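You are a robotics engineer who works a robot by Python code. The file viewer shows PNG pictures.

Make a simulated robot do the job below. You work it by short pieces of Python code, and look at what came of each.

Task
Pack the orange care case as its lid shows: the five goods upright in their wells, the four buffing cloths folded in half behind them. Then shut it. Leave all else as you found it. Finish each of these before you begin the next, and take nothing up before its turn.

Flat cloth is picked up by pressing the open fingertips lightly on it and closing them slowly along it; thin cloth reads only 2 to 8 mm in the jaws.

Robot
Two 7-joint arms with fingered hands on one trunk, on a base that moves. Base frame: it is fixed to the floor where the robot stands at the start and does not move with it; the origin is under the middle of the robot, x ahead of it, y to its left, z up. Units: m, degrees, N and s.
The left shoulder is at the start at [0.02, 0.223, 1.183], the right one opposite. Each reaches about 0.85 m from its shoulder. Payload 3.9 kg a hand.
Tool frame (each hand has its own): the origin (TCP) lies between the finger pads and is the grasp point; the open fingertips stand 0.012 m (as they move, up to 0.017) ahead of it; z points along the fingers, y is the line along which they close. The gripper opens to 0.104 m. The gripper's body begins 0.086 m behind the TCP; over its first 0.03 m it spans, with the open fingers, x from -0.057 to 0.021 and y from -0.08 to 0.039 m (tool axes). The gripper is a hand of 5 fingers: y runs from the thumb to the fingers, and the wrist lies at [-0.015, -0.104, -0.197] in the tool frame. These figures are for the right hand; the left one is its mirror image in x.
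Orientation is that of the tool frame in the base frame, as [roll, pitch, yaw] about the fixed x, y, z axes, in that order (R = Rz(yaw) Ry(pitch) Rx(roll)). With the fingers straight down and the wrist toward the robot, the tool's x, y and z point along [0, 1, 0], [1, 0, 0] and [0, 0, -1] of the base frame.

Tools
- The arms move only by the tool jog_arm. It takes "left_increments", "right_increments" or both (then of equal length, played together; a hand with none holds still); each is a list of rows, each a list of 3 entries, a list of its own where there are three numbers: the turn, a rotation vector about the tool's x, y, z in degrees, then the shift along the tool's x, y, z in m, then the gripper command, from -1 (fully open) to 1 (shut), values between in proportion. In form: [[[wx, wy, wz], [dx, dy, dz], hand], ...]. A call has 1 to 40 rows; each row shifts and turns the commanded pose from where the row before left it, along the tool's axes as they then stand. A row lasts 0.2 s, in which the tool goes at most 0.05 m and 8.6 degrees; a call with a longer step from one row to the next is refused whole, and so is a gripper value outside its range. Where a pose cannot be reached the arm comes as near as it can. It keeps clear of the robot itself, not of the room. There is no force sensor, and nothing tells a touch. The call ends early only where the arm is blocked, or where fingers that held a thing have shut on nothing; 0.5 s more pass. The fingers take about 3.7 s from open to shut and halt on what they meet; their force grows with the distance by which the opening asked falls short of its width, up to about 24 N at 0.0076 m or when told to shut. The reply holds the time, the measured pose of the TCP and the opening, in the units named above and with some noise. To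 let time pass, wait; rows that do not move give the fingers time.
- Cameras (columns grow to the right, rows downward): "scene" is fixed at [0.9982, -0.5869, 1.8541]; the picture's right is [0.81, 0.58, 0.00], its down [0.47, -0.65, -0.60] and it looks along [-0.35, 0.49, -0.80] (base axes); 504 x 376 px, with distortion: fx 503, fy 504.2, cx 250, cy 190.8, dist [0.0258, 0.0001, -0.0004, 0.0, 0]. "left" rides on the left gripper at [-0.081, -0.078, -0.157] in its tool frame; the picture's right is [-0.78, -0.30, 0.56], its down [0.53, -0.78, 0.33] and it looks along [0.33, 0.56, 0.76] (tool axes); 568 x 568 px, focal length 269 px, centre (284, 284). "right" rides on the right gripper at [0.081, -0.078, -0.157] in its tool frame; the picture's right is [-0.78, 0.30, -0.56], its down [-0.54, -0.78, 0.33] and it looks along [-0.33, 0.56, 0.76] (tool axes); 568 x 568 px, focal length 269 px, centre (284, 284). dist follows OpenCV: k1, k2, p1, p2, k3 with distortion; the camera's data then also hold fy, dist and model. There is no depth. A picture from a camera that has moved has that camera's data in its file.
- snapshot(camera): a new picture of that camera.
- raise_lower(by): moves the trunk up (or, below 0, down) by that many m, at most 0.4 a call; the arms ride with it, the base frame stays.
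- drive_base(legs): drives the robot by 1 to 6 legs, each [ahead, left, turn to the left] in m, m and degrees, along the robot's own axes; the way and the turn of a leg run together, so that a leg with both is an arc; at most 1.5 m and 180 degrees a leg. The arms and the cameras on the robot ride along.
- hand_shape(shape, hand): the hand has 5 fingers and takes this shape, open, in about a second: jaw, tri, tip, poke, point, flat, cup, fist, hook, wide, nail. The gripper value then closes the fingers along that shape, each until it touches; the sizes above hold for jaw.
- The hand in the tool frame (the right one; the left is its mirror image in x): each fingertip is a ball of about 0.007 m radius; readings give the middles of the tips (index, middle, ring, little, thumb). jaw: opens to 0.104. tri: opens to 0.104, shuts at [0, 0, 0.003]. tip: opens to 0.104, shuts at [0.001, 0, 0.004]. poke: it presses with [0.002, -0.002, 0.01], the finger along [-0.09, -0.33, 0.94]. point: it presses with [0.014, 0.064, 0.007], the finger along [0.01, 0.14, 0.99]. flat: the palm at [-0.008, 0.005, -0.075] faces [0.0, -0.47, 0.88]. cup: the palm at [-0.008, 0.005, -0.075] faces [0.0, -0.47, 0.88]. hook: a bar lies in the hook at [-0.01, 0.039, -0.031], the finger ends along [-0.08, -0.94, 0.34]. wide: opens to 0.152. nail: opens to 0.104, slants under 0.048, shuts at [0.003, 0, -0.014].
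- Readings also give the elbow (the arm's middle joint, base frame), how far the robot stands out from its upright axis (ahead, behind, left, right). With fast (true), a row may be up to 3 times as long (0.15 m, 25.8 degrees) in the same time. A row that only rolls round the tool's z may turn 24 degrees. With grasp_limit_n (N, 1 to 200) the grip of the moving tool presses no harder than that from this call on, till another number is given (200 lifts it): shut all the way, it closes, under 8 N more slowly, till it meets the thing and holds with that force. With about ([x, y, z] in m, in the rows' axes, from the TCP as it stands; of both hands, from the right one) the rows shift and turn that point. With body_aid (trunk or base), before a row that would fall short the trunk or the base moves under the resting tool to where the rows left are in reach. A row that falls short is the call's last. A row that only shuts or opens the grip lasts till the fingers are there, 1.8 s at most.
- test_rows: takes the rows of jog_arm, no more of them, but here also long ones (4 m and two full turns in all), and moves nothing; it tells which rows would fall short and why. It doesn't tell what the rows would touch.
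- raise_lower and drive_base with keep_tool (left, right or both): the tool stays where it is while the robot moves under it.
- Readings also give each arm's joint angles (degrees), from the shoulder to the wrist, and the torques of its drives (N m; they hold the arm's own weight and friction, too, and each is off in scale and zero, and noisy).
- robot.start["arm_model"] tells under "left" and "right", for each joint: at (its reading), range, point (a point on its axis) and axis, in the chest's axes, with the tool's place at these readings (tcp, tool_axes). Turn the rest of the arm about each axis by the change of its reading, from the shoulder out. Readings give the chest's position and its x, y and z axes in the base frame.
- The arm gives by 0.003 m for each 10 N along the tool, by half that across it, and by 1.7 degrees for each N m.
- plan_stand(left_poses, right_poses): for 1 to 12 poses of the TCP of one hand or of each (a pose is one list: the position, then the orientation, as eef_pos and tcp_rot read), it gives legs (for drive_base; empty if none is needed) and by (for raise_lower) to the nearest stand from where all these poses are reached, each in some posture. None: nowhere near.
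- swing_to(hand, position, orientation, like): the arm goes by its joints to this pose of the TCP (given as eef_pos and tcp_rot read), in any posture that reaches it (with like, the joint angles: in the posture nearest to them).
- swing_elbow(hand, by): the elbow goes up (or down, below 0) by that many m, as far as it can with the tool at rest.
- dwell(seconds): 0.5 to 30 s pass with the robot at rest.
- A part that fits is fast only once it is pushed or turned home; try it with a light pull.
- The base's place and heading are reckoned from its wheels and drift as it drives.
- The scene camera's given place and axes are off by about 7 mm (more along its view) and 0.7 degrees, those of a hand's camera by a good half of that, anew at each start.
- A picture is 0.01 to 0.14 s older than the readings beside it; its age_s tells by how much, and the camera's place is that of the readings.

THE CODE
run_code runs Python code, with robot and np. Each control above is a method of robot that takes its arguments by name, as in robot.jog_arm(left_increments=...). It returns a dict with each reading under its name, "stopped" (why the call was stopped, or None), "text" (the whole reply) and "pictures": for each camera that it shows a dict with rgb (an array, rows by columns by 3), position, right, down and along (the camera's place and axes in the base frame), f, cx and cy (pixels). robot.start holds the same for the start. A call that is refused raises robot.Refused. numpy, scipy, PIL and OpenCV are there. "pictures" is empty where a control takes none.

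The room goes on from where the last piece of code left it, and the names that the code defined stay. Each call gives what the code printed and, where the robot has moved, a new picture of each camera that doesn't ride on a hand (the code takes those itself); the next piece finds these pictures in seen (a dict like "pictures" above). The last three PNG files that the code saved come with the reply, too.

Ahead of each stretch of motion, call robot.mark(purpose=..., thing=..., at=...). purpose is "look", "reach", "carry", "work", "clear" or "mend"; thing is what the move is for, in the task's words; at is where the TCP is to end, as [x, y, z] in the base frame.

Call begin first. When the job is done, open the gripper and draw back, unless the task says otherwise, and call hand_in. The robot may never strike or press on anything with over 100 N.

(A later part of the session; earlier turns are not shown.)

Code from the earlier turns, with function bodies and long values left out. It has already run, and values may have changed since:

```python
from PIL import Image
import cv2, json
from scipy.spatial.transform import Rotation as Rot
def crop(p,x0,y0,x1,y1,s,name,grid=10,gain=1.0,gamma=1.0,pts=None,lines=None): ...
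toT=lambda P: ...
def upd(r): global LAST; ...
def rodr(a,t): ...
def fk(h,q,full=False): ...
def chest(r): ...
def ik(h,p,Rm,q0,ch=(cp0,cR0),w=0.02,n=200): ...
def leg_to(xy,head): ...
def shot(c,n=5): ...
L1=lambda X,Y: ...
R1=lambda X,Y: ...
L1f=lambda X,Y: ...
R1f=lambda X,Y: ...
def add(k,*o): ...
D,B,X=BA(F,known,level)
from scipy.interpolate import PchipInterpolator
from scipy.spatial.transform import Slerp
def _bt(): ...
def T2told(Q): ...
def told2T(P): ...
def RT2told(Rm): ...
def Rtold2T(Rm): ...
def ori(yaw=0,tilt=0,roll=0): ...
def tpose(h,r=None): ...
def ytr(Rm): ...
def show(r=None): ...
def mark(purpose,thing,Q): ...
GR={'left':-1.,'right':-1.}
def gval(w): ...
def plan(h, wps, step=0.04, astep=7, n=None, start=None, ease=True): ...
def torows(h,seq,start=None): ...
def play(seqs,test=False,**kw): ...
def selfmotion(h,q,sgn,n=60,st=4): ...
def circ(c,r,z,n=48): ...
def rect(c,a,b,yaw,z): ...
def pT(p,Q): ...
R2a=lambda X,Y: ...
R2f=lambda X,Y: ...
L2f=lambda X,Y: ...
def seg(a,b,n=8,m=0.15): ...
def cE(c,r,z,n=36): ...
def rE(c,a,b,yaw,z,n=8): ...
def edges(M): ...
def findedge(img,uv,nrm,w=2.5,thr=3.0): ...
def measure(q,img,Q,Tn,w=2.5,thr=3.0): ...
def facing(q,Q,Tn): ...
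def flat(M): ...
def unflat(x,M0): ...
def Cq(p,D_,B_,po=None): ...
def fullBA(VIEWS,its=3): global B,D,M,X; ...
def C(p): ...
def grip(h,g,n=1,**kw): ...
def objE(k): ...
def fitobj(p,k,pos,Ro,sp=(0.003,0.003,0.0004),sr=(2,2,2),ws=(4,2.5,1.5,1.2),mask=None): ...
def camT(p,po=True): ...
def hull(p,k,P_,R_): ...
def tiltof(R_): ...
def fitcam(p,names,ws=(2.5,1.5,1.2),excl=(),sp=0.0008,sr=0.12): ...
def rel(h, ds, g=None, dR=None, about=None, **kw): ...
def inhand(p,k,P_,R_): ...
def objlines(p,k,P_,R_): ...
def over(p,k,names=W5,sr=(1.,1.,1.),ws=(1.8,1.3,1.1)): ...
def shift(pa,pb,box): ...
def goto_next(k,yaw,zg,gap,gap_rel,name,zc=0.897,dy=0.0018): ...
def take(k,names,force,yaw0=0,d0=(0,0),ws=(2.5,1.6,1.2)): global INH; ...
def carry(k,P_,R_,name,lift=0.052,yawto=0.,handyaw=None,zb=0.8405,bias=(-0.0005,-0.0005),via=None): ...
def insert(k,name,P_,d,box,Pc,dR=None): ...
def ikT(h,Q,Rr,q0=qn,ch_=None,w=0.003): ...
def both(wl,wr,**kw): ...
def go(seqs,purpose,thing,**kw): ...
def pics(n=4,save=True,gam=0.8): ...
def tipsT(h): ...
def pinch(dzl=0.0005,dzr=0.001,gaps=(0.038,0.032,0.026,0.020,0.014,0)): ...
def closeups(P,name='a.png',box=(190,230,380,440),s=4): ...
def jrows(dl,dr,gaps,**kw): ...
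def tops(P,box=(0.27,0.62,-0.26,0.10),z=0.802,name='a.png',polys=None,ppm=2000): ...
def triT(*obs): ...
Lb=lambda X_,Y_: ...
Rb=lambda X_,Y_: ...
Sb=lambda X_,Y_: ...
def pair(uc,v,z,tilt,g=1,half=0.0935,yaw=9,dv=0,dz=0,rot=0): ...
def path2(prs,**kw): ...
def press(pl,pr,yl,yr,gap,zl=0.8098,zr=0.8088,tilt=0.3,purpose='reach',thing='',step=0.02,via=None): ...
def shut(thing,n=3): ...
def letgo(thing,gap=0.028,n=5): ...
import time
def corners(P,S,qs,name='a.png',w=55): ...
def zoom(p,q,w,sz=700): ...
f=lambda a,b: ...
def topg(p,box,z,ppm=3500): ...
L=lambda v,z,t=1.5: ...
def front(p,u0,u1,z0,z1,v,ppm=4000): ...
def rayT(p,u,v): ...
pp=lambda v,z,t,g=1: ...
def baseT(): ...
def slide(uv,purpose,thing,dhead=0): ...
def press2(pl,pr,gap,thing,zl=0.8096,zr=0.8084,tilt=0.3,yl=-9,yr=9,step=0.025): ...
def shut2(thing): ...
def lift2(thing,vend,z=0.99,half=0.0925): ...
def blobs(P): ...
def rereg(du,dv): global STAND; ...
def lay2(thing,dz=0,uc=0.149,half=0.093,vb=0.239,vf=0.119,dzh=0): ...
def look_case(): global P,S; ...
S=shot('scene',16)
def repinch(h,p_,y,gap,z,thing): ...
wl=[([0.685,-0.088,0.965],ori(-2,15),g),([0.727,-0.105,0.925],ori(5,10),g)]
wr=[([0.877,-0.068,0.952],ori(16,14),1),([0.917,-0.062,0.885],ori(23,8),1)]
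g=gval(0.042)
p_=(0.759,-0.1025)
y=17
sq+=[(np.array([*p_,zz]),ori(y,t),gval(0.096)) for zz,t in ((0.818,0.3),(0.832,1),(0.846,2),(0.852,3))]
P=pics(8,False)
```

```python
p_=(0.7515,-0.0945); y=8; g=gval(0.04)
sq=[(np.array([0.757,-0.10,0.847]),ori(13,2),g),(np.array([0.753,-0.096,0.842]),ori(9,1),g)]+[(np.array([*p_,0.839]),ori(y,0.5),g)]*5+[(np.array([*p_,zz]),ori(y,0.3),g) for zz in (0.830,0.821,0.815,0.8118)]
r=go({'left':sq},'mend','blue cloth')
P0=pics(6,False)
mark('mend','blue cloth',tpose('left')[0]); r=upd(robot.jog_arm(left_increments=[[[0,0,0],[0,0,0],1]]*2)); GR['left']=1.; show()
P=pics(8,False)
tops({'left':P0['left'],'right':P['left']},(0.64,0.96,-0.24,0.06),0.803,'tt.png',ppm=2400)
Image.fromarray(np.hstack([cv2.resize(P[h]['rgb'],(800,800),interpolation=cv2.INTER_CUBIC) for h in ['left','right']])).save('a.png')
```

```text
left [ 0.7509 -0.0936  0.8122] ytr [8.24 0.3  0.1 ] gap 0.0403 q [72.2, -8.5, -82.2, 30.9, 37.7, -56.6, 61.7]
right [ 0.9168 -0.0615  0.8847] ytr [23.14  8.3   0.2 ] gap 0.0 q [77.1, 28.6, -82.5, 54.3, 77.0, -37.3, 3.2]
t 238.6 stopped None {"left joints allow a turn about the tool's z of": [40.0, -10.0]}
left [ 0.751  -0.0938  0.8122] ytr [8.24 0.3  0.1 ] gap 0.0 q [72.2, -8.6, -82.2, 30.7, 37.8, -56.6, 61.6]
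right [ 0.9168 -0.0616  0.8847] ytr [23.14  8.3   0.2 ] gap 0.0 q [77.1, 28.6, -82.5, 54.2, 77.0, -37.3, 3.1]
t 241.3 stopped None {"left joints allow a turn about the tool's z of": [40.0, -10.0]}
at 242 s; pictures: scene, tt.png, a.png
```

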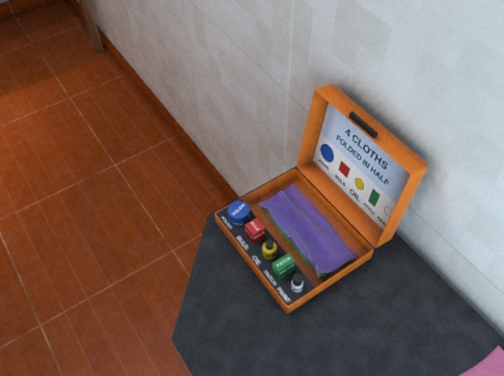

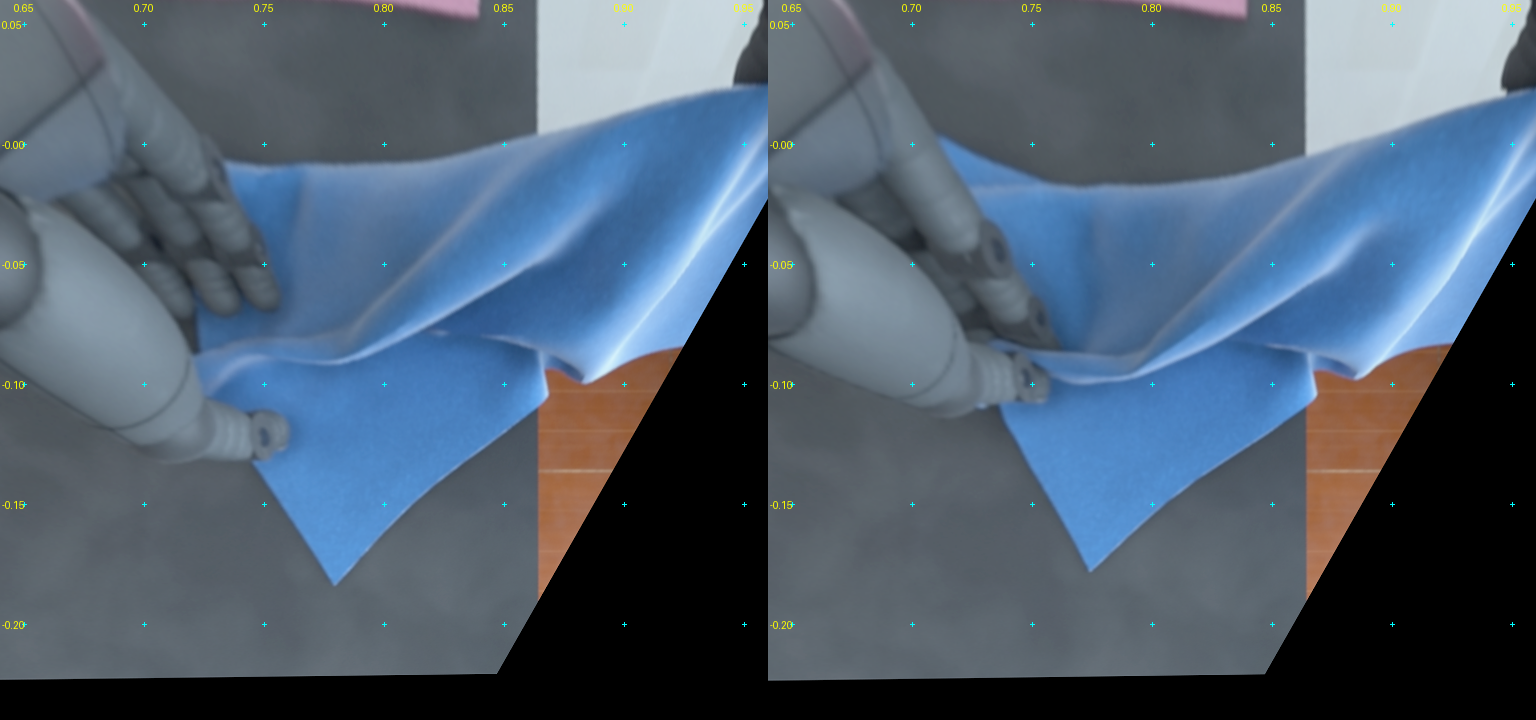

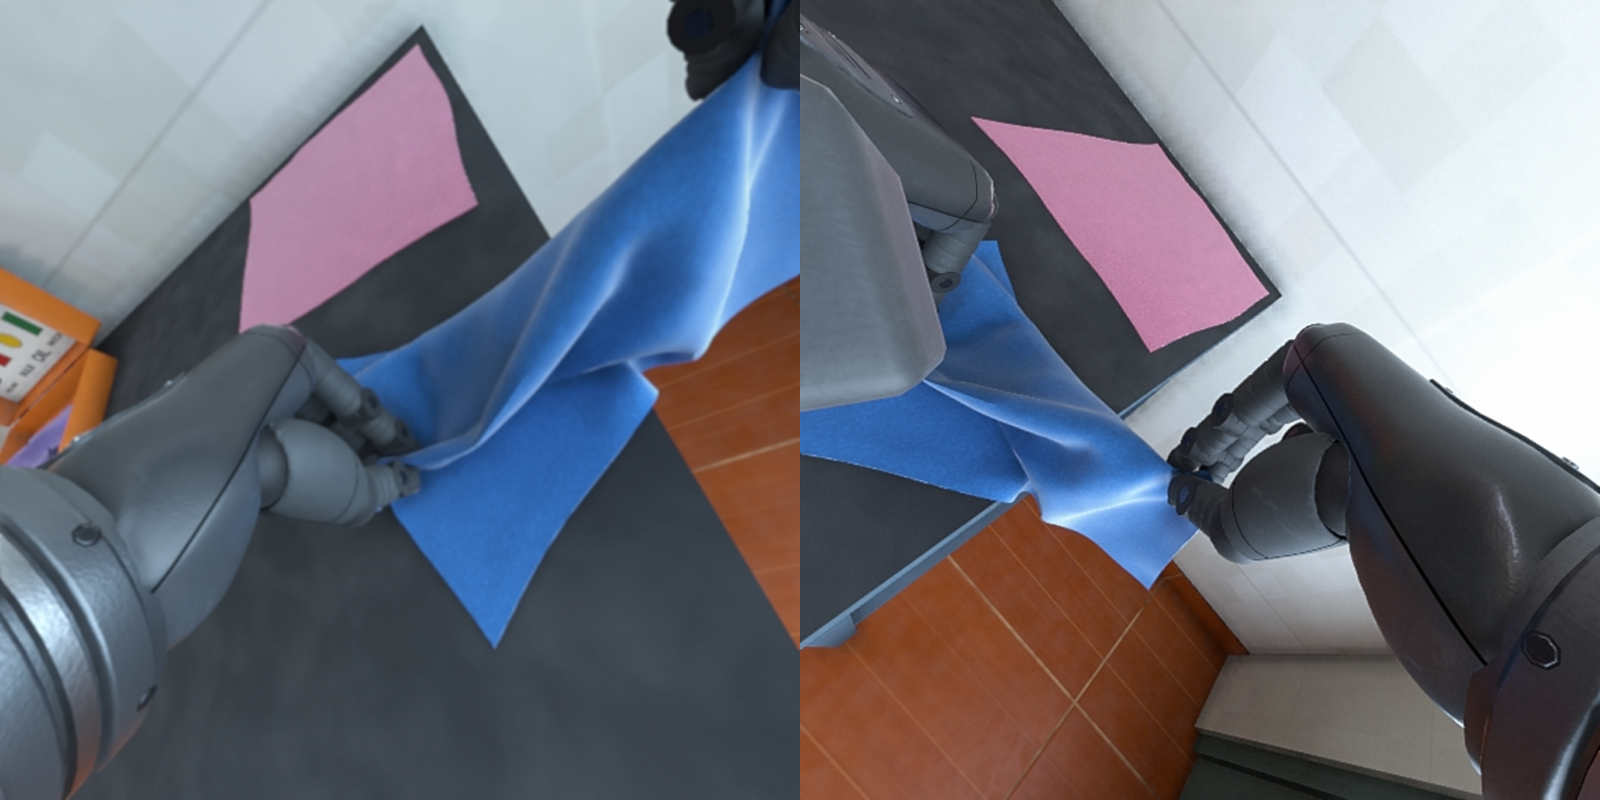

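```python
def sync2(wl,wr,step=0.02,astep=6):
    W={'left':wl,'right':wr}; Ps={};Rs={};Gs={}
    for h in W:
        p,Rm=tpose(h); Ps[h]=np.array([p]+[w[0] for w in W[h]],float); Rs[h]=[Rm]+[w[1] for w in W[h]]; Gs[h]=[GR[h]]+[w[2] for w in W[h]]
    d=[max(max(np.linalg.norm(Ps[h][i+1]-Ps[h][i])/step,np.degrees(Rot.from_matrix(Rs[h][i].T@Rs[h][i+1]).magnitude())/astep,0.05) for h in W) for i in range(len(wl))]
    s=np.r_[0,np.cumsum(d)]; n=int(np.ceil(s[-1]*1.05+1.6)); vel=np.ones(n); vel[0]=.55; vel[-1]=.35; vel[-2]=.75
    t=np.minimum(np.cumsum(vel)/vel.sum()*s[-1],s[-1]); out={}
    for h in W:
        Pt=PchipInterpolator(s,Ps[h])(t); Rt=Slerp(s,Rot.from_matrix(Rs[h]))(t).as_matrix(); Gt=np.interp(t,s,Gs[h]); out[h]=[(Pt[i],Rt[i],Gt[i]) for i in range(n)]
    return out
wl=[([0.748,-0.0935,0.83],ori(6,2),1),([0.712,-0.085,0.92],ori(-1,10),1),([0.633,-0.07,1.03],ori(-9,22),1)]
wr=[([0.917,-0.0615,0.892],ori(23,9),1),([0.895,-0.063,0.943],ori(17,13),1),([0.822,-0.07,1.03],ori(9,22),1)]
sq=sync2(wl,wr,step=0.018)
cam=lambda h,q:q[0]+q[1]@np.array([-0.081 if h=='left' else 0.081,-0.078,-0.157])
print([round(float(np.linalg.norm(a[0]-b[0])),3) for a,b in zip(sq['left'],sq['right'])]); cd=[round(float(np.linalg.norm(cam('left',a)-cam('right',b))),3) for a,b in zip(sq['left'],sq['right'])]; print(cd)
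assert min(cd)>0.047
go(sq,'mend','blue cloth')
time.sleep(2)
P=pics(8,False)
fb=(0.565,0.885,0.87,1.05,-0.07)
Image.fromarray(np.vstack([front(P['left'],*fb),front(P['right'],*fb)])).save('tt.png')
Image.fromarray(np.hstack([cv2.resize(P[h]['rgb'],(800,800),interpolation=cv2.INTER_CUBIC) for h in ['left','right']])).save('a.png')
```

```text
[0.183, 0.183, 0.183, 0.183, 0.184, 0.184, 0.185, 0.186, 0.187, 0.188, 0.189, 0.189, 0.189, 0.189, 0.189, 0.189, 0.189]
[0.073, 0.068, 0.065, 0.062, 0.061, 0.061, 0.061, 0.062, 0.063, 0.065, 0.066, 0.067, 0.068, 0.069, 0.069, 0.07, 0.07]
left [ 0.6319 -0.07    1.0294] ytr [-9.16 21.6  -0.2 ] gap 0.0 q [85.0, 27.9, -79.8, 79.1, 38.2, -54.1, 54.7]
right [ 0.8218 -0.0693  1.0294] ytr [ 9.04 21.8  -0.3 ] gap 0.0 q [87.2, 26.9, -83.4, 78.0, 39.3, -52.4, 56.1]
t 246.3 stopped None {"left joints allow a turn about the tool's z of": [90.0, -100.0], "right joints allow a turn about the tool's z of": [100.0, -80.0]}
at 247 s; pictures: scene, tt.png, a.png
```

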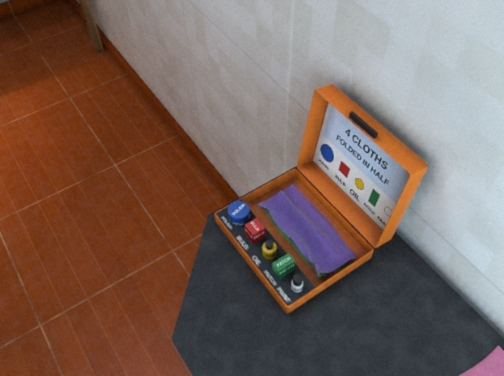

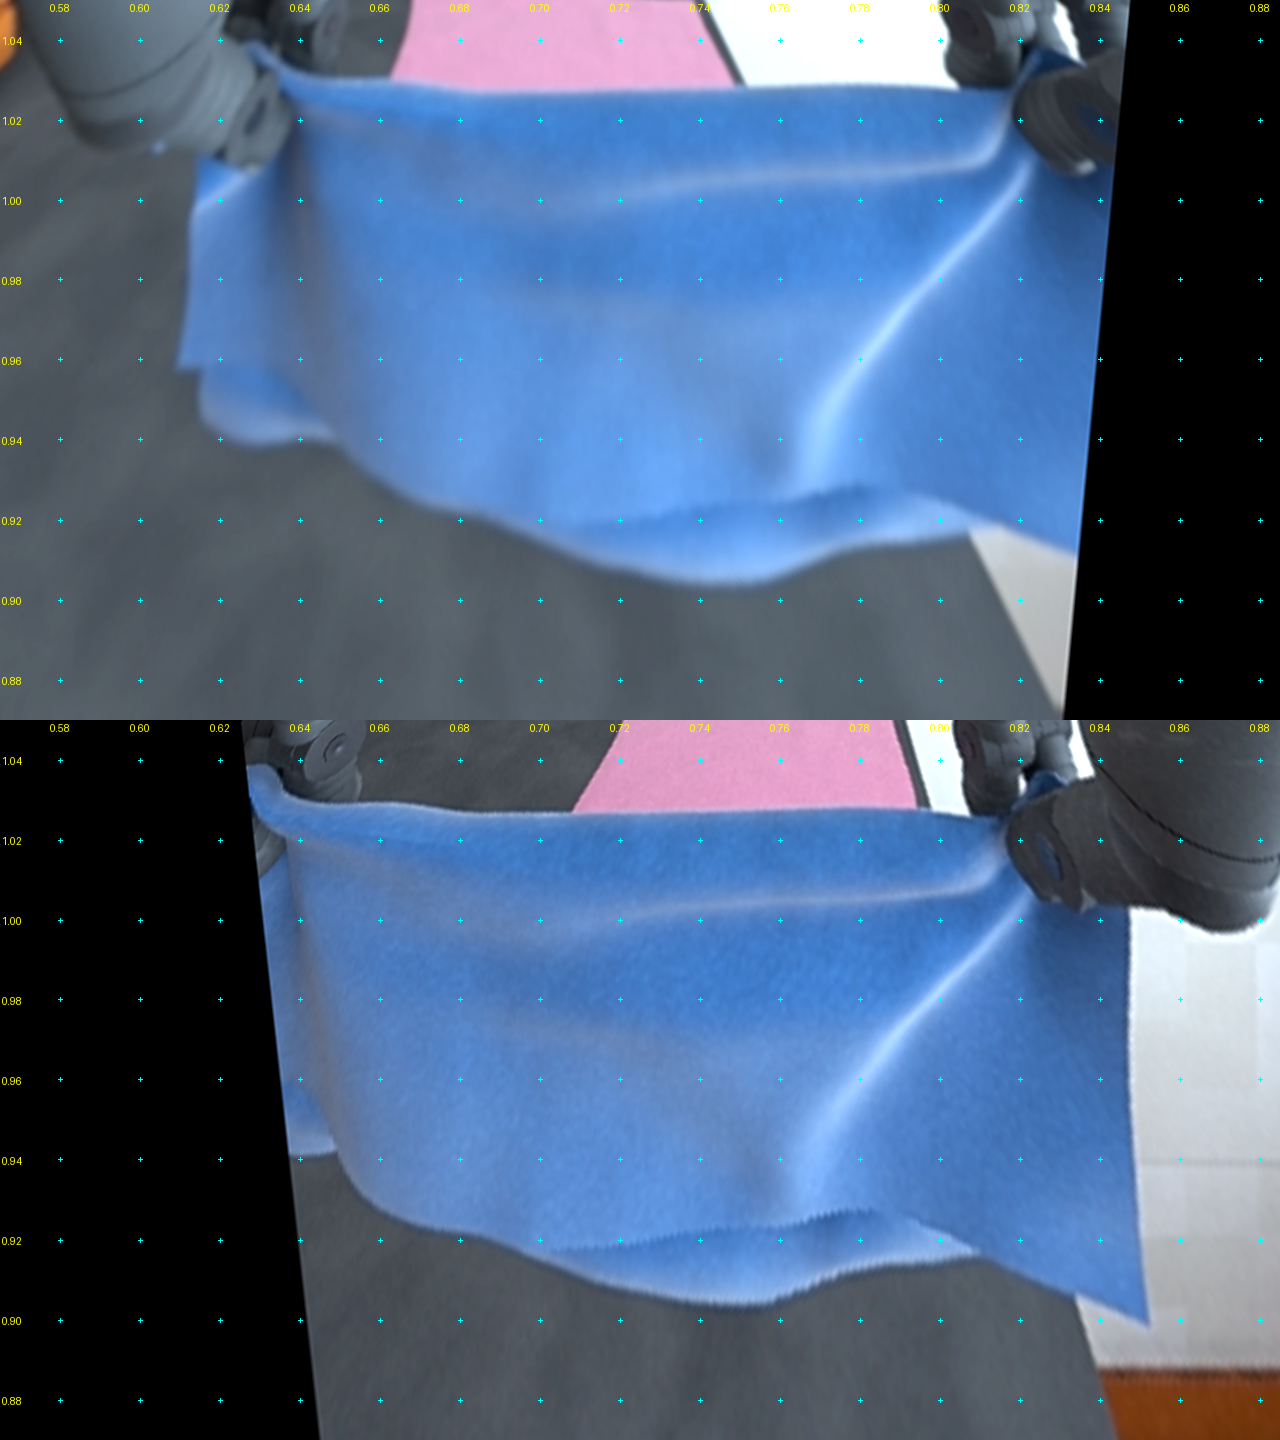

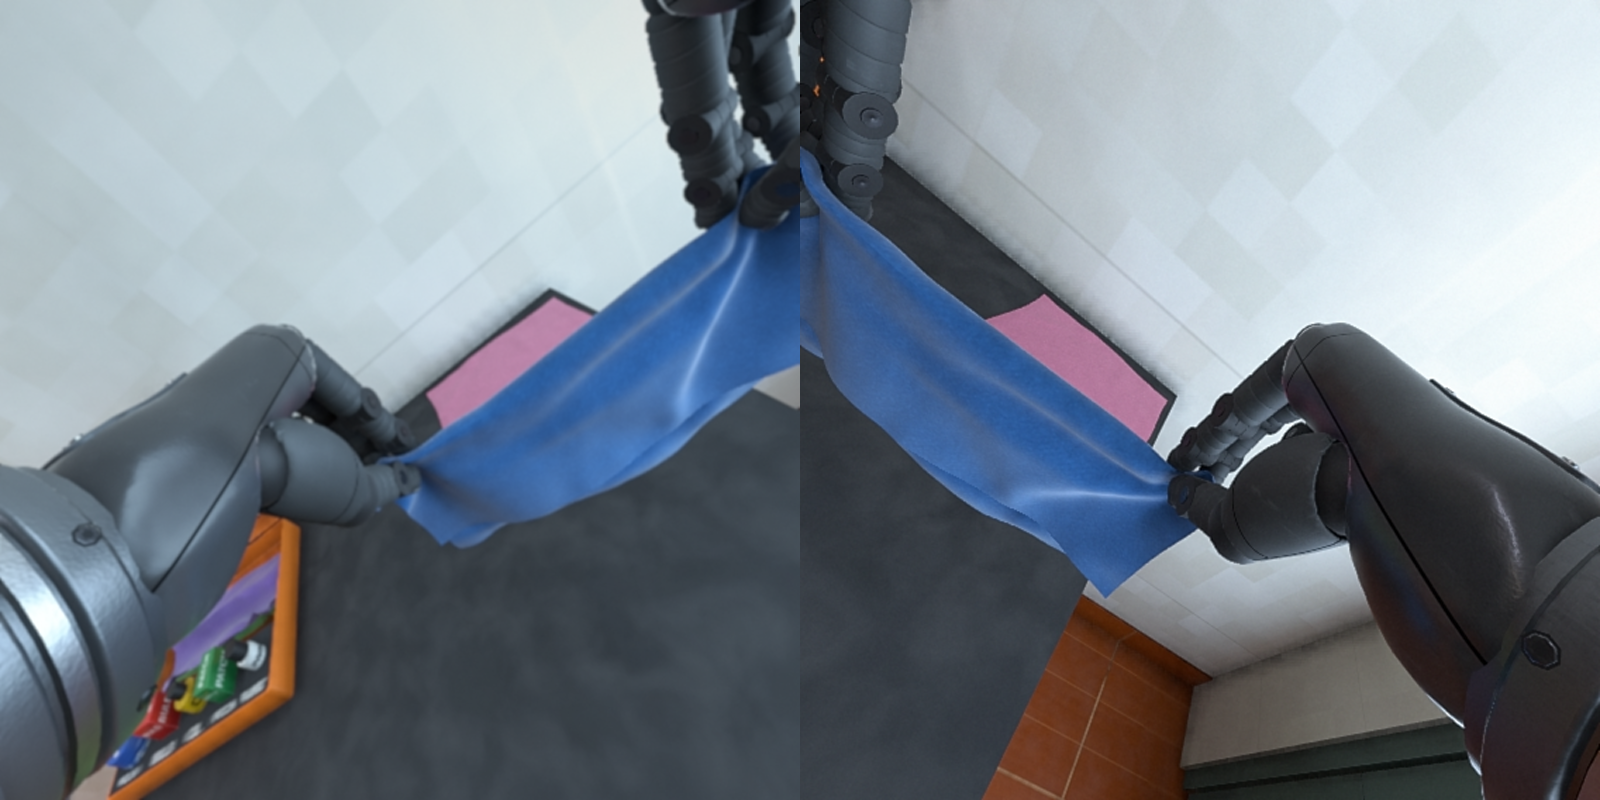

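```python
r=slide((0.158,-0.530),'carry','blue cloth')
time.sleep(2.5)
def regcase():
    global P,S
    P=pics(8,False); S=shot('scene',10); o=blobs(P); ds=[]
    for k in ('lid_y','lid_r','lid_g'):
        if ('left',k) in o and ('right',k) in o:
            d=triT((P['left'],*o[('left',k)][0]),(P['right'],*o[('right',k)][0]))[0]-toT(X[k]); ds.append(d); print(k,d.round(4),o[('left',k)][2],o[('right',k)][2])
    Image.fromarray(np.hstack([cv2.resize(P[h]['rgb'],(800,800),interpolation=cv2.INTER_CUBIC) for h in ['left','right']])).save('a.png')
    tops(P,(-0.04,0.34,0.0,0.28),0.835,'tt.png',polys=[[(0,0.077),(0.293,0.077),(0.293,0.246),(0,0.246)]])
    crop(S,220,110,400,290,6,'b.png',grid=10,gamma=0.75)
    return ds
ds=regcase()
```

```text
leg [0.2261867135194011, 0.5680173573342568, 0.0]
left [0.0648 0.1566 1.0305] ytr [-9.06 21.7  -0.1 ] gap 0.0 q [85.0, 27.8, -79.8, 79.1, 38.2, -54.1, 54.7]
right [0.2536 0.1576 1.0298] ytr [ 9.04 21.8  -0.2 ] gap 0.0 q [87.2, 27.0, -83.4, 78.1, 39.3, -52.4, 56.1]
t 250.2 stopped None {}
[ 0.155  -0.5368] [0.4566, -0.6394, 69.9]
lid_r [ 0.0004 -0.0028  0.0096] 99 304
lid_g [-0.0003  0.0007  0.0123] 144 185
at 252 s; pictures: scene, a.png, tt.png, b.png
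```

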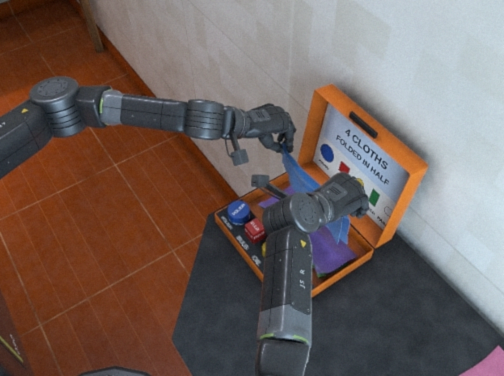

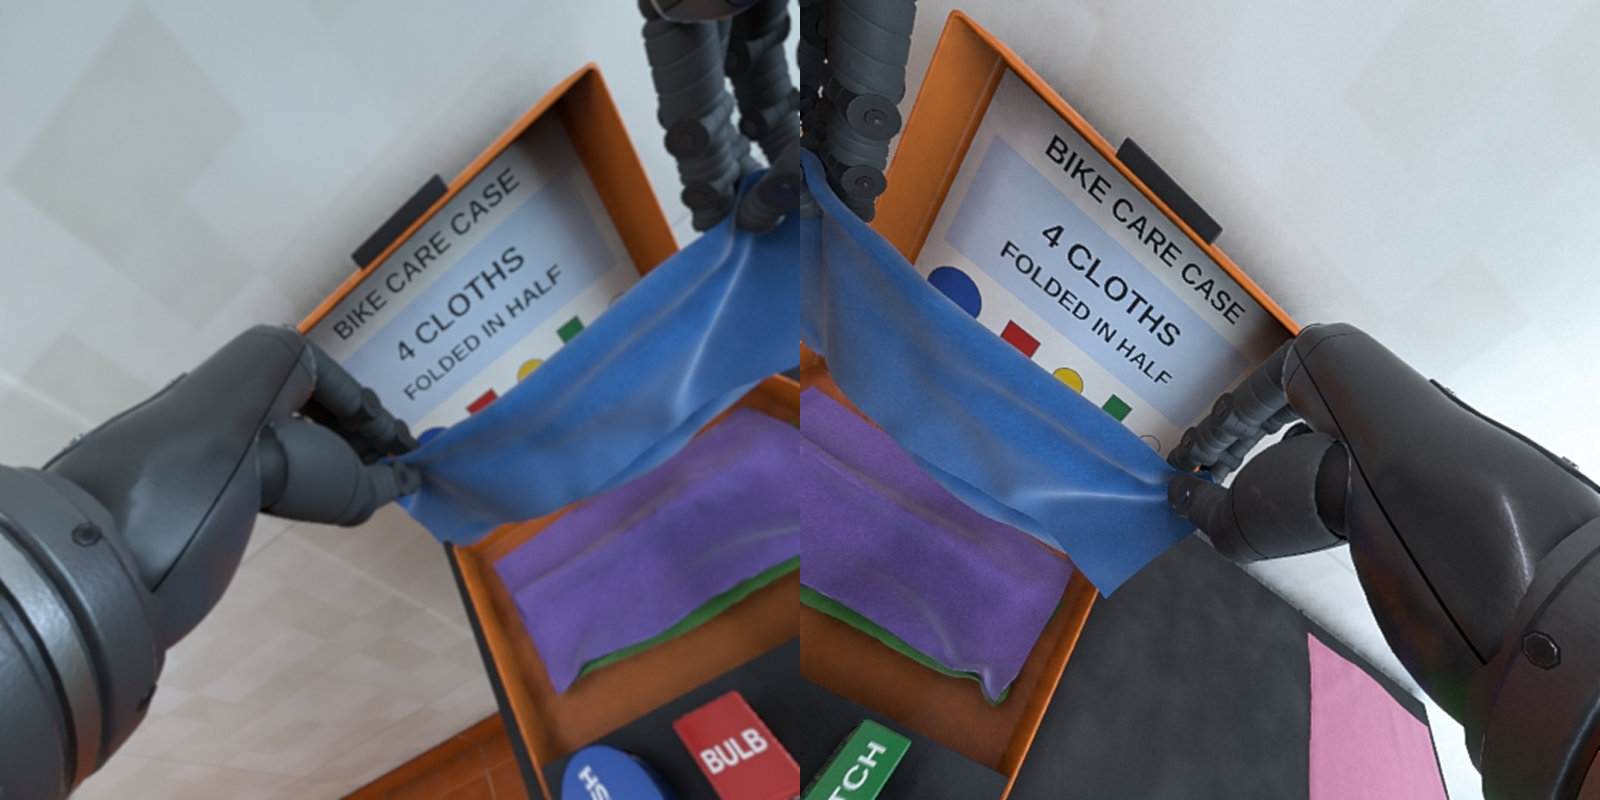

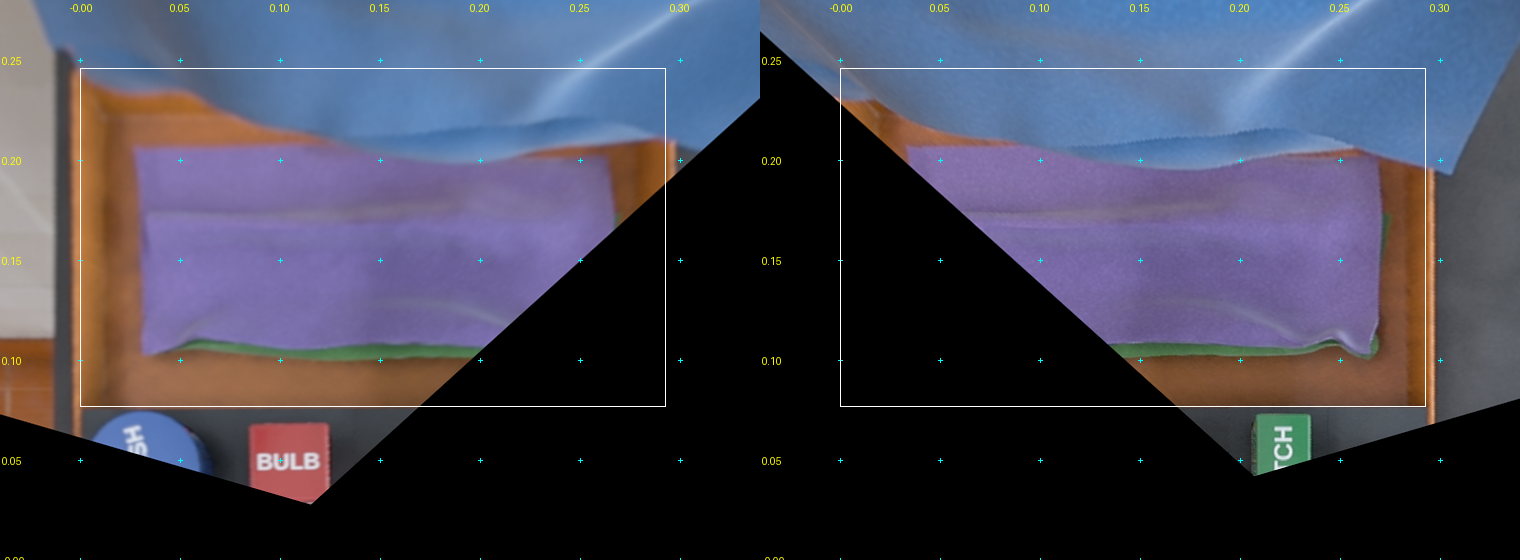

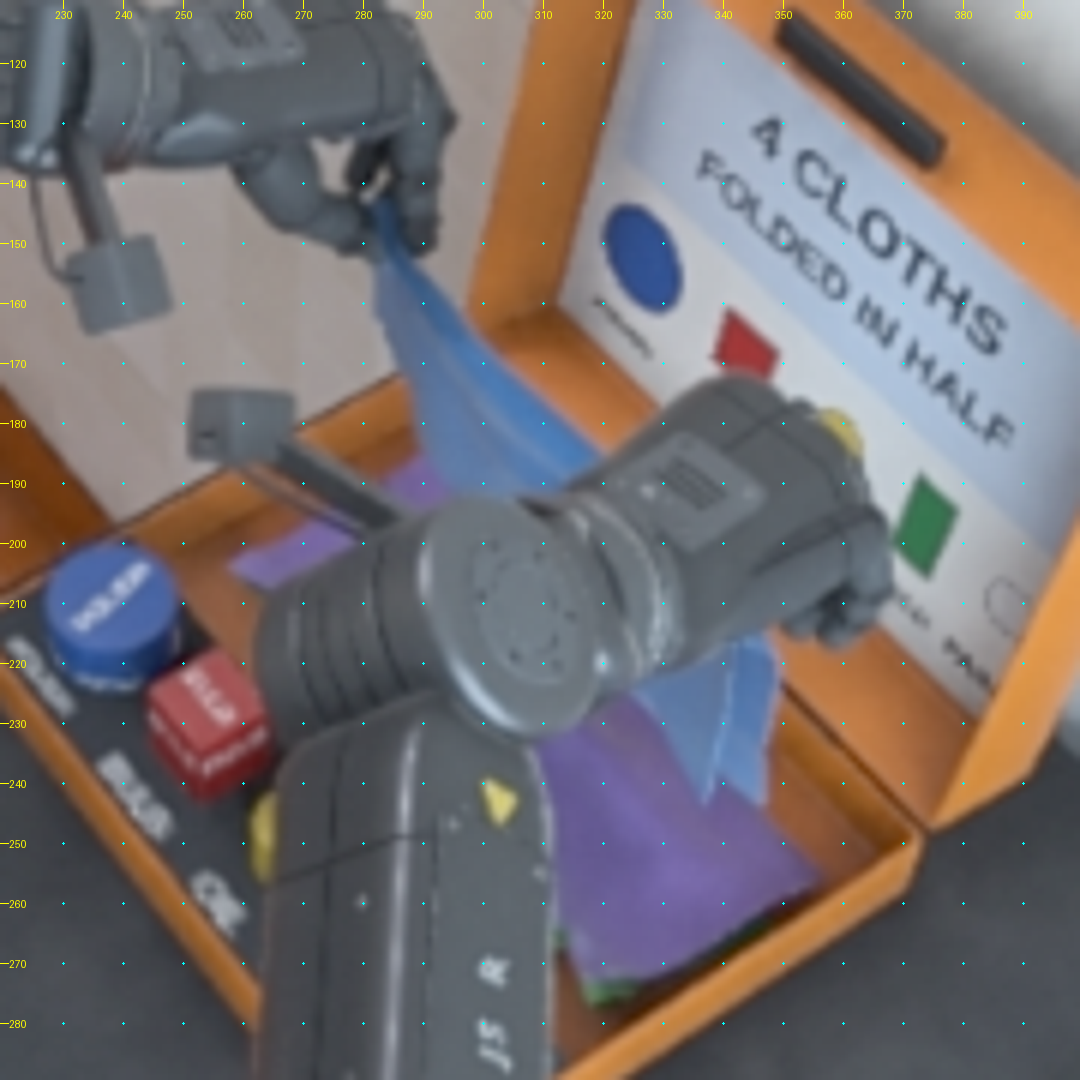

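```python
P=pics(16,False); S=shot('scene',24)
crop(S,265,135,325,200,14,'a.png',grid=5,gamma=1.0)
crop(P['left'],260,310,390,410,8,'b.png',grid=10,gamma=0.9,gain=1.3)
crop(P['right'],0,170,110,330,6,'tt.png',grid=10,gamma=0.9,gain=1.3)
print('RF',triT((P['right'],(1106-800)*.71-.5,597*.71-.5),(S,337,243)))
```

```text
RF (array([0.2724, 0.1438, 0.9256]), [array([-0.,  0.]), array([ 0., -0.])])
at 252 s; pictures: a.png, b.png, tt.png
```

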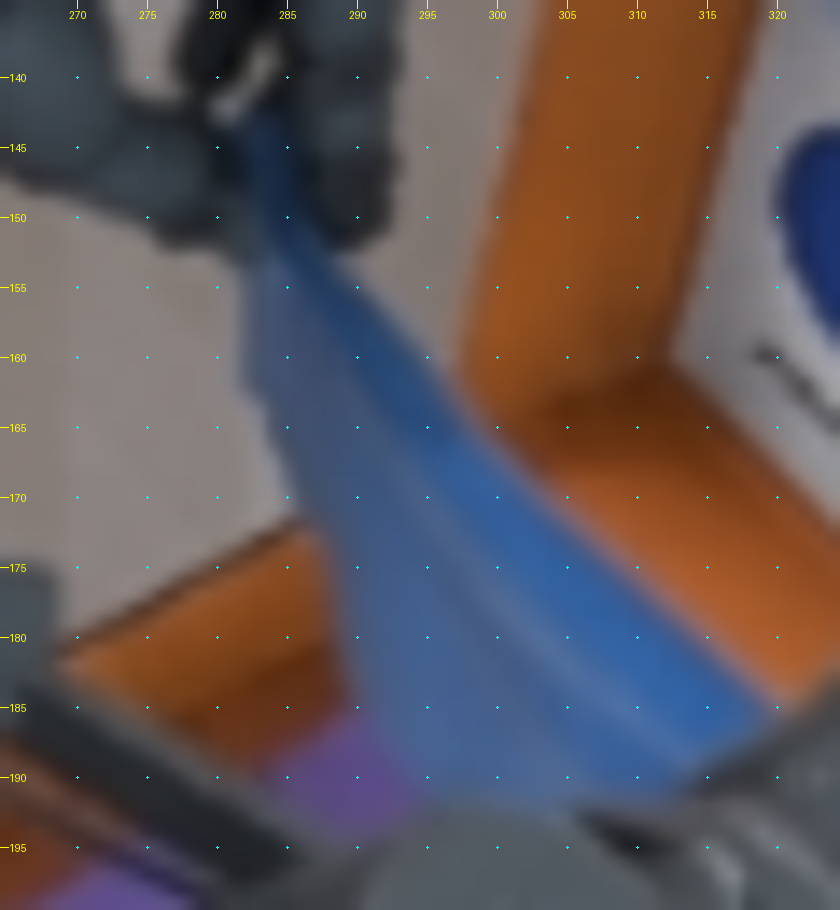

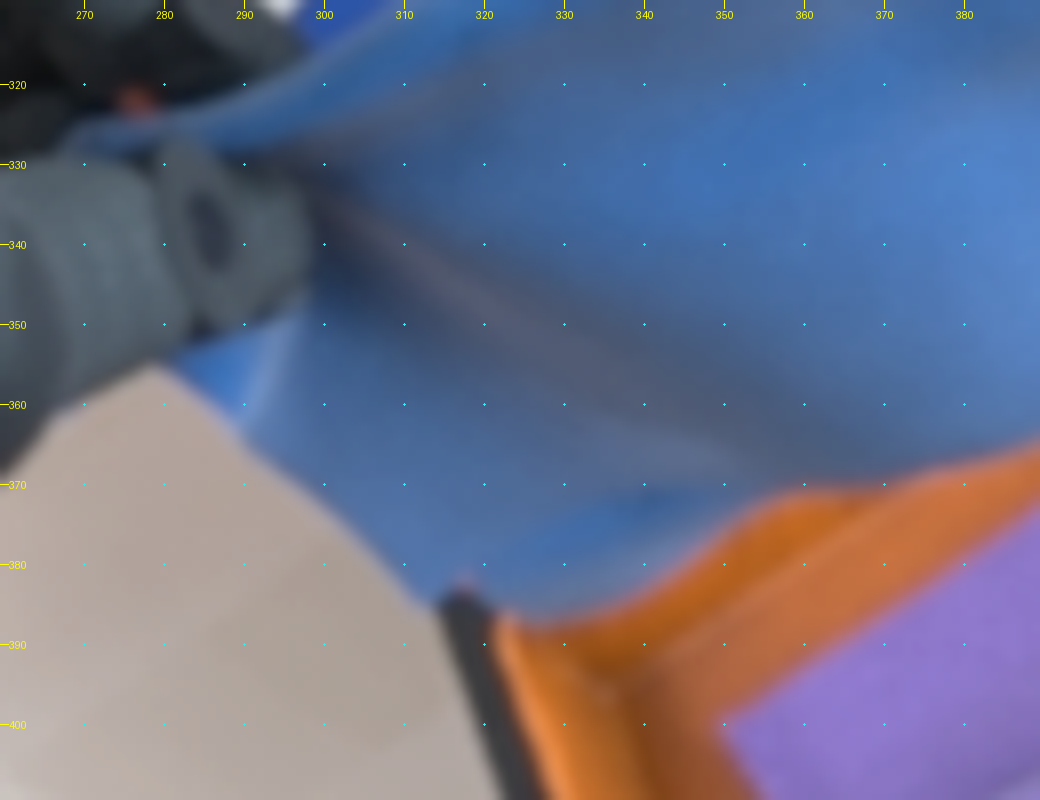

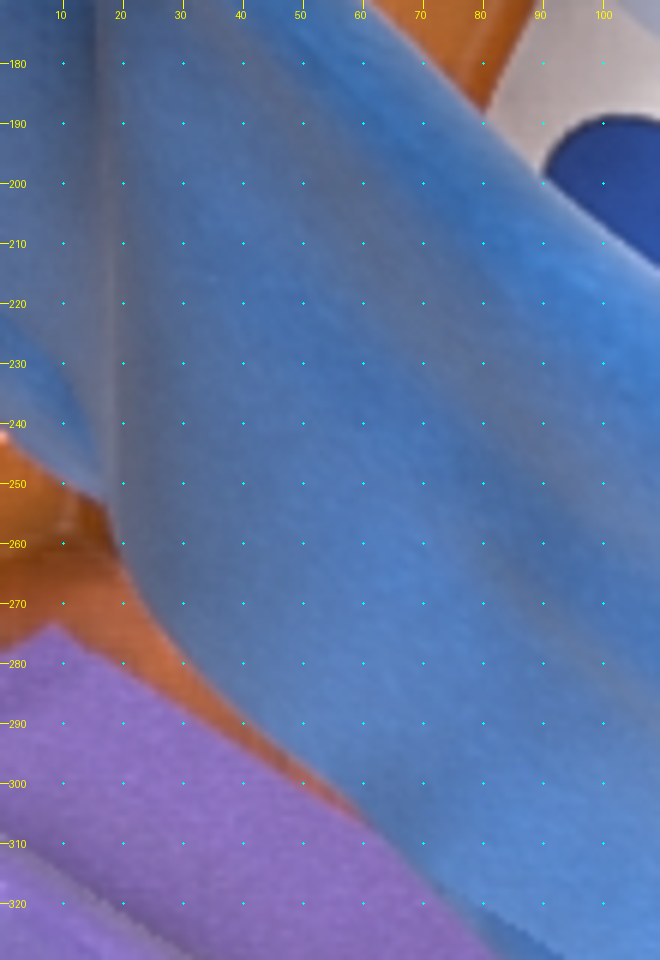

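```python
def lay3(thing,dz=0,uc=0.148,half=0.0945,vb=0.228,vf=0.120,dzh=0):
    pp=lambda v,z,t,g=1,d=0: pair(uc,v,z+dz,t,g=g,half=half,dz=d)
    go(path2([pp(0.20,0.995,24),pp(vb,0.962,25,d=dzh)],step=0.018),'carry',thing)
    go(path2([pp(vb-0.004,0.944,24,d=dzh),pp(vb-0.024,0.916,19),pp((vb+vf)/2-0.008,0.876,11),pp(vf+0.015,0.847,4),pp(vf,0.837,1.5)],step=0.015),'carry',thing)
    letgo(thing,gap=0.02,n=4)
    g=gval(0.055)
    go(path2([pp(vf-0.002,0.865,3,gval(0.023)),pp(0.135,0.908-dz,9,gval(0.04)),pp(0.15,0.935-dz,14,g)],step=0.022),'clear',thing)
lay3('blue cloth')
look_case()
```

```text
left [0.052  0.2285 0.9606] ytr [-9.16 25.2   0.1 ] gap 0.0 q [78.9, 18.7, -79.7, 54.8, 34.1, -35.8, 49.4]
right [0.2404 0.2291 0.9614] ytr [ 9.24 25.   -0.1 ] gap 0.0 q [80.8, 14.7, -83.4, 51.6, 35.0, -35.4, 51.7]
t 253.7 stopped None {"left joints allow a turn about the tool's z of": [10.0, -60.0], "right joints allow a turn about the tool's z of": [60.0, -10.0]}
left [0.0536 0.1195 0.838 ] ytr [-8.76  1.4   0.  ] gap 0.0 q [74.0, 22.1, -85.3, 64.9, 48.6, -51.2, 46.3]
right [0.2425 0.1197 0.8372] ytr [8.54 1.7  0.  ] gap 0.0 q [75.5, 18.8, -88.5, 62.9, 49.0, -50.3, 48.9]
t 256.8 stopped None {"left joints allow a turn about the tool's z of": [60.0, -70.0], "right joints allow a turn about the tool's z of": [70.0, -60.0]}
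left [0.054  0.1191 0.8416] ytr [-8.76  1.4   0.  ] gap 0.0185 q [74.3, 22.3, -85.1, 65.3, 48.7, -51.7, 46.4]
right [0.2431 0.12   0.8406] ytr [8.64 1.7  0.  ] gap 0.0196 q [75.8, 18.9, -88.3, 63.1, 49.3, -50.6, 48.6]
t 258.6 stopped None {"left joints allow a turn about the tool's z of": [60.0, -70.0], "right joints allow a turn about the tool's z of": [70.0, -60.0]}
left [0.0534 0.1509 0.9344] ytr [-9.16 13.8  -0.4 ] gap 0.0528 q [78.7, 26.1, -82.2, 72.6, 40.9, -50.2, 51.7]
right [0.2418 0.1499 0.9343] ytr [ 9.04 13.9   0.1 ] gap 0.0536 q [80.9, 22.8, -86.0, 71.0, 41.1, -49.8, 54.8]
t 260.5 stopped None {"left joints allow a turn about the tool's z of": [70.0, -90.0], "right joints allow a turn about the tool's z of": [80.0, -70.0]}
at 261 s; pictures: scene, tt.png, b.png, a.png
```

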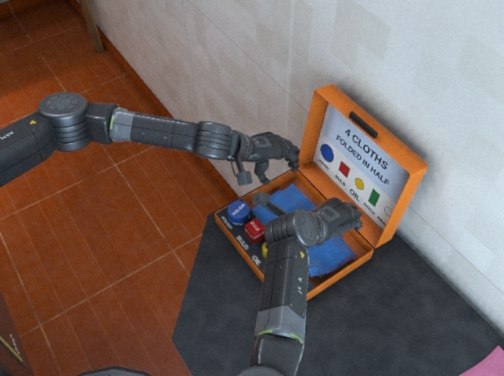

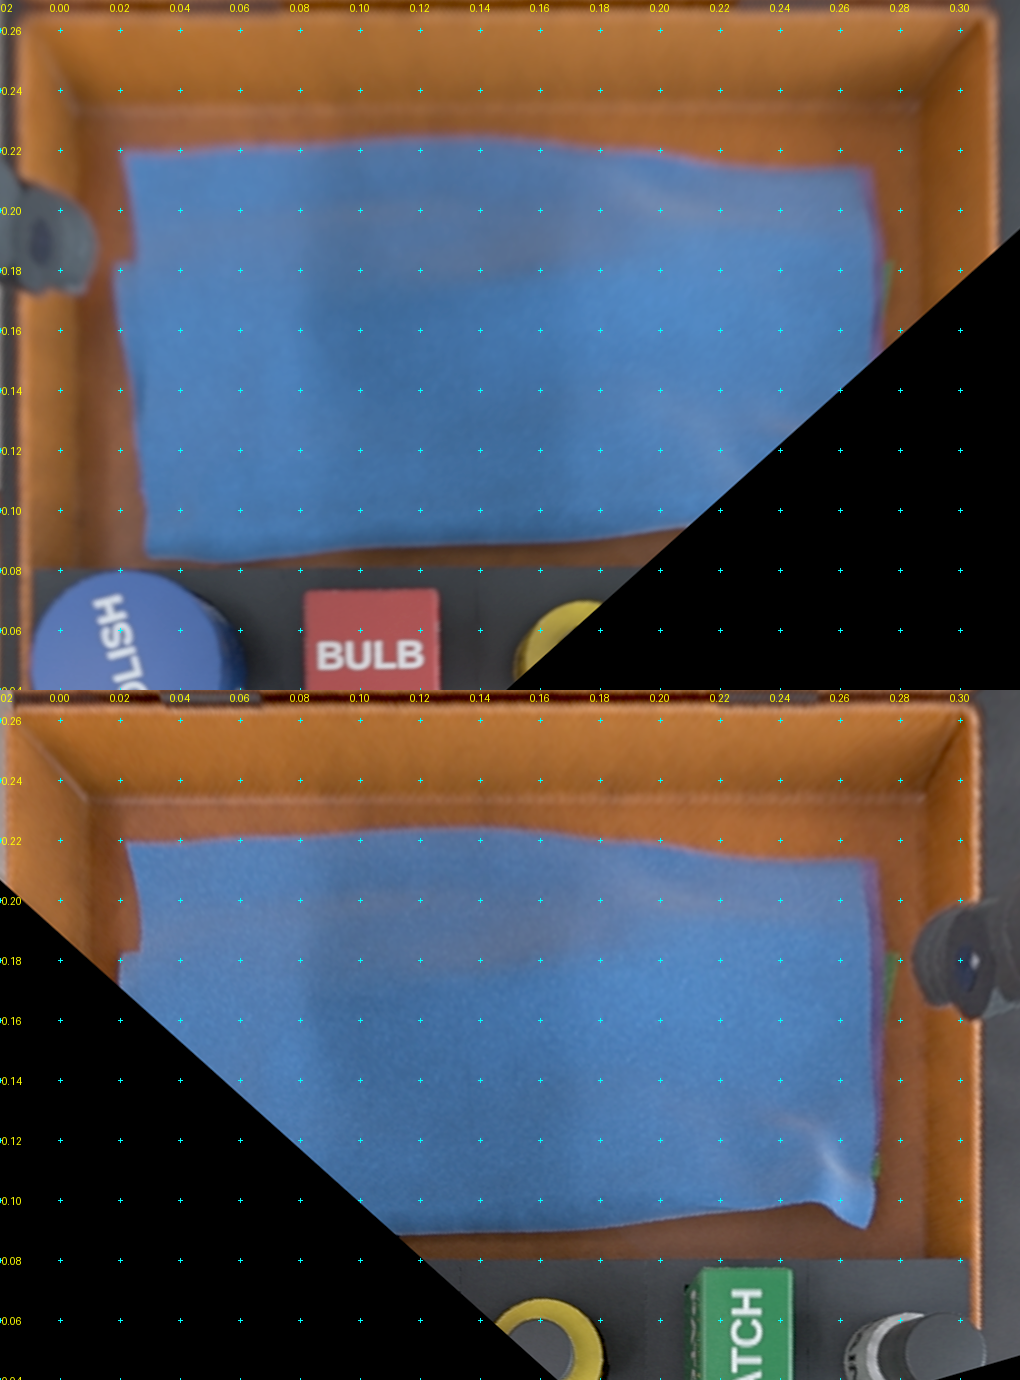

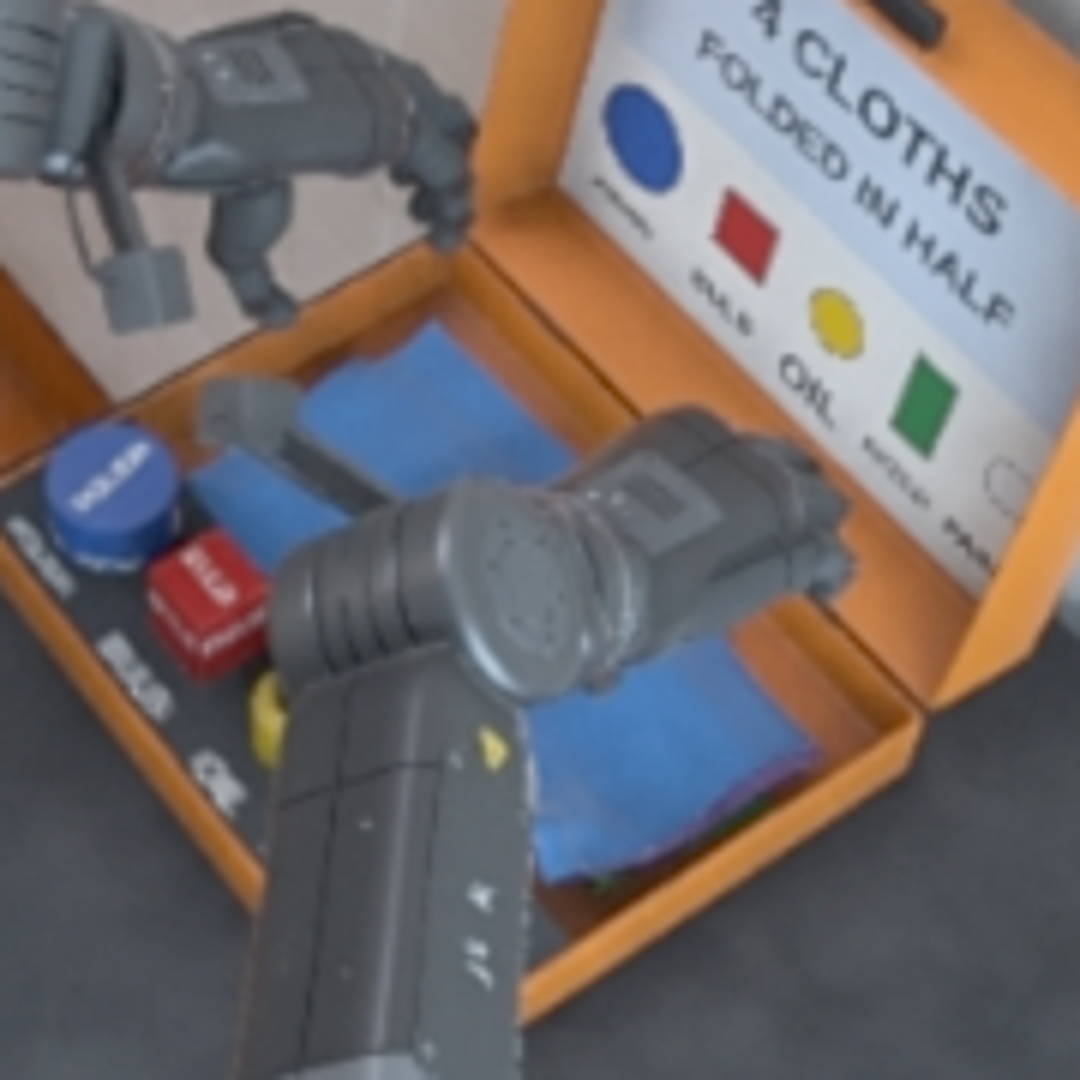

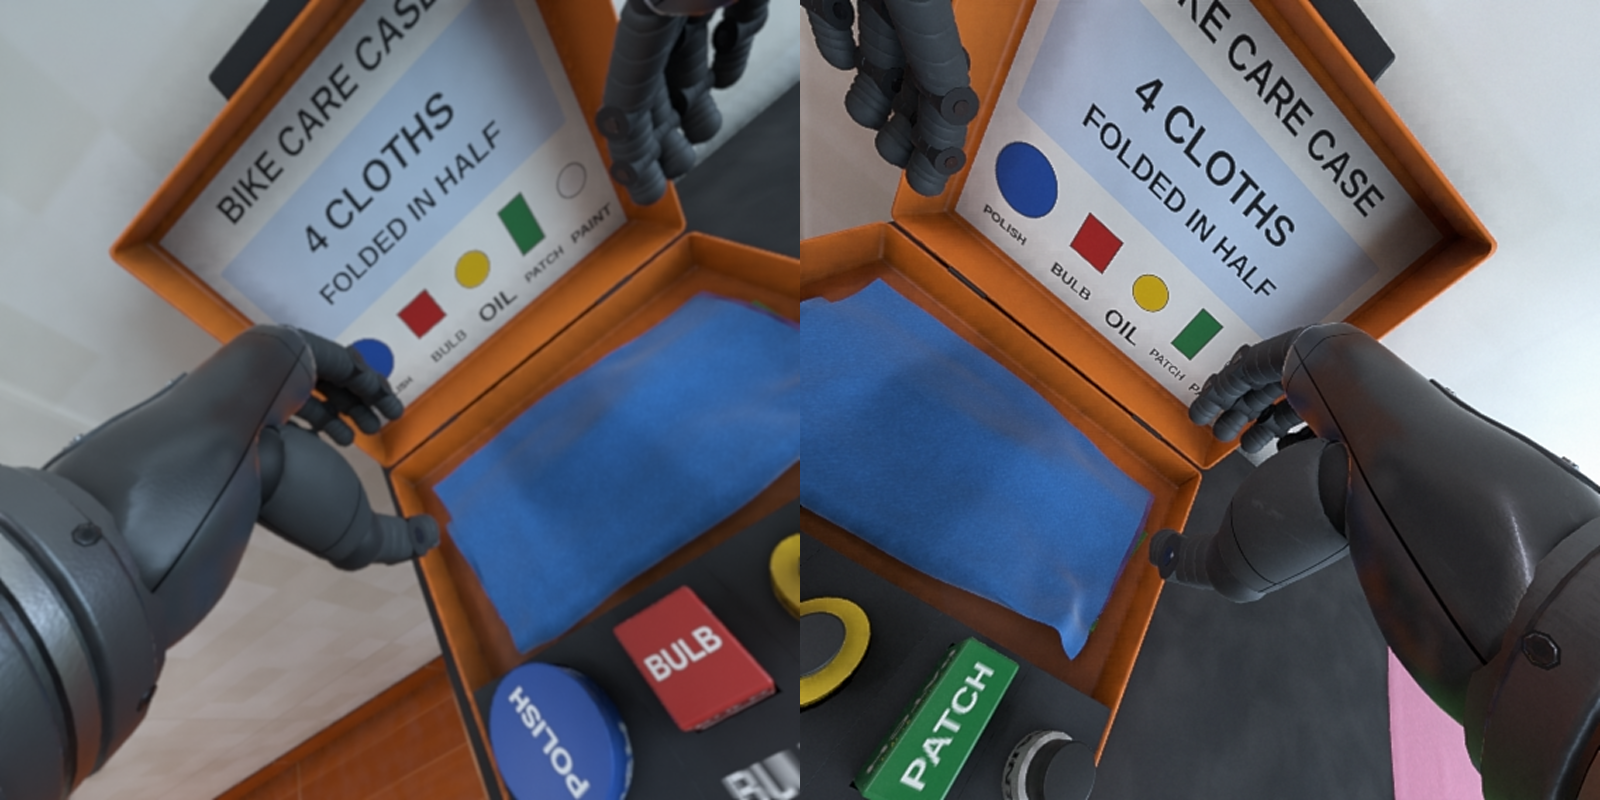

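```python
r=slide((0.716,-0.497),'reach','pink cloth')
P=pics(8,False); S=shot('scene',16)
tops(P,(0.54,0.90,0.02,0.36),0.802,'tt.png',polys=[[(0.585,0.065),(0.838,0.057),(0.845,0.306),(0.600,0.319)]])
crop(S,225,170,385,320,7,'b.png',grid=0,gamma=0.8)
```

```text
leg [0.04426798247970778, -0.5608782823681951, 0.0]
left [0.6181 0.1911 0.9341] ytr [-9.36 13.7  -0.4 ] gap 0.0528 q [78.7, 26.2, -82.2, 72.7, 40.9, -50.3, 51.7]
right [0.8068 0.1899 0.9346] ytr [ 8.84 13.8   0.  ] gap 0.0536 q [80.9, 22.8, -86.0, 71.0, 41.1, -49.9, 54.8]
t 264.0 stopped None {}
[ 0.7206 -0.4966] [1.0028, -0.7917, 69.8]
at 264 s; pictures: scene, tt.png, b.png
```

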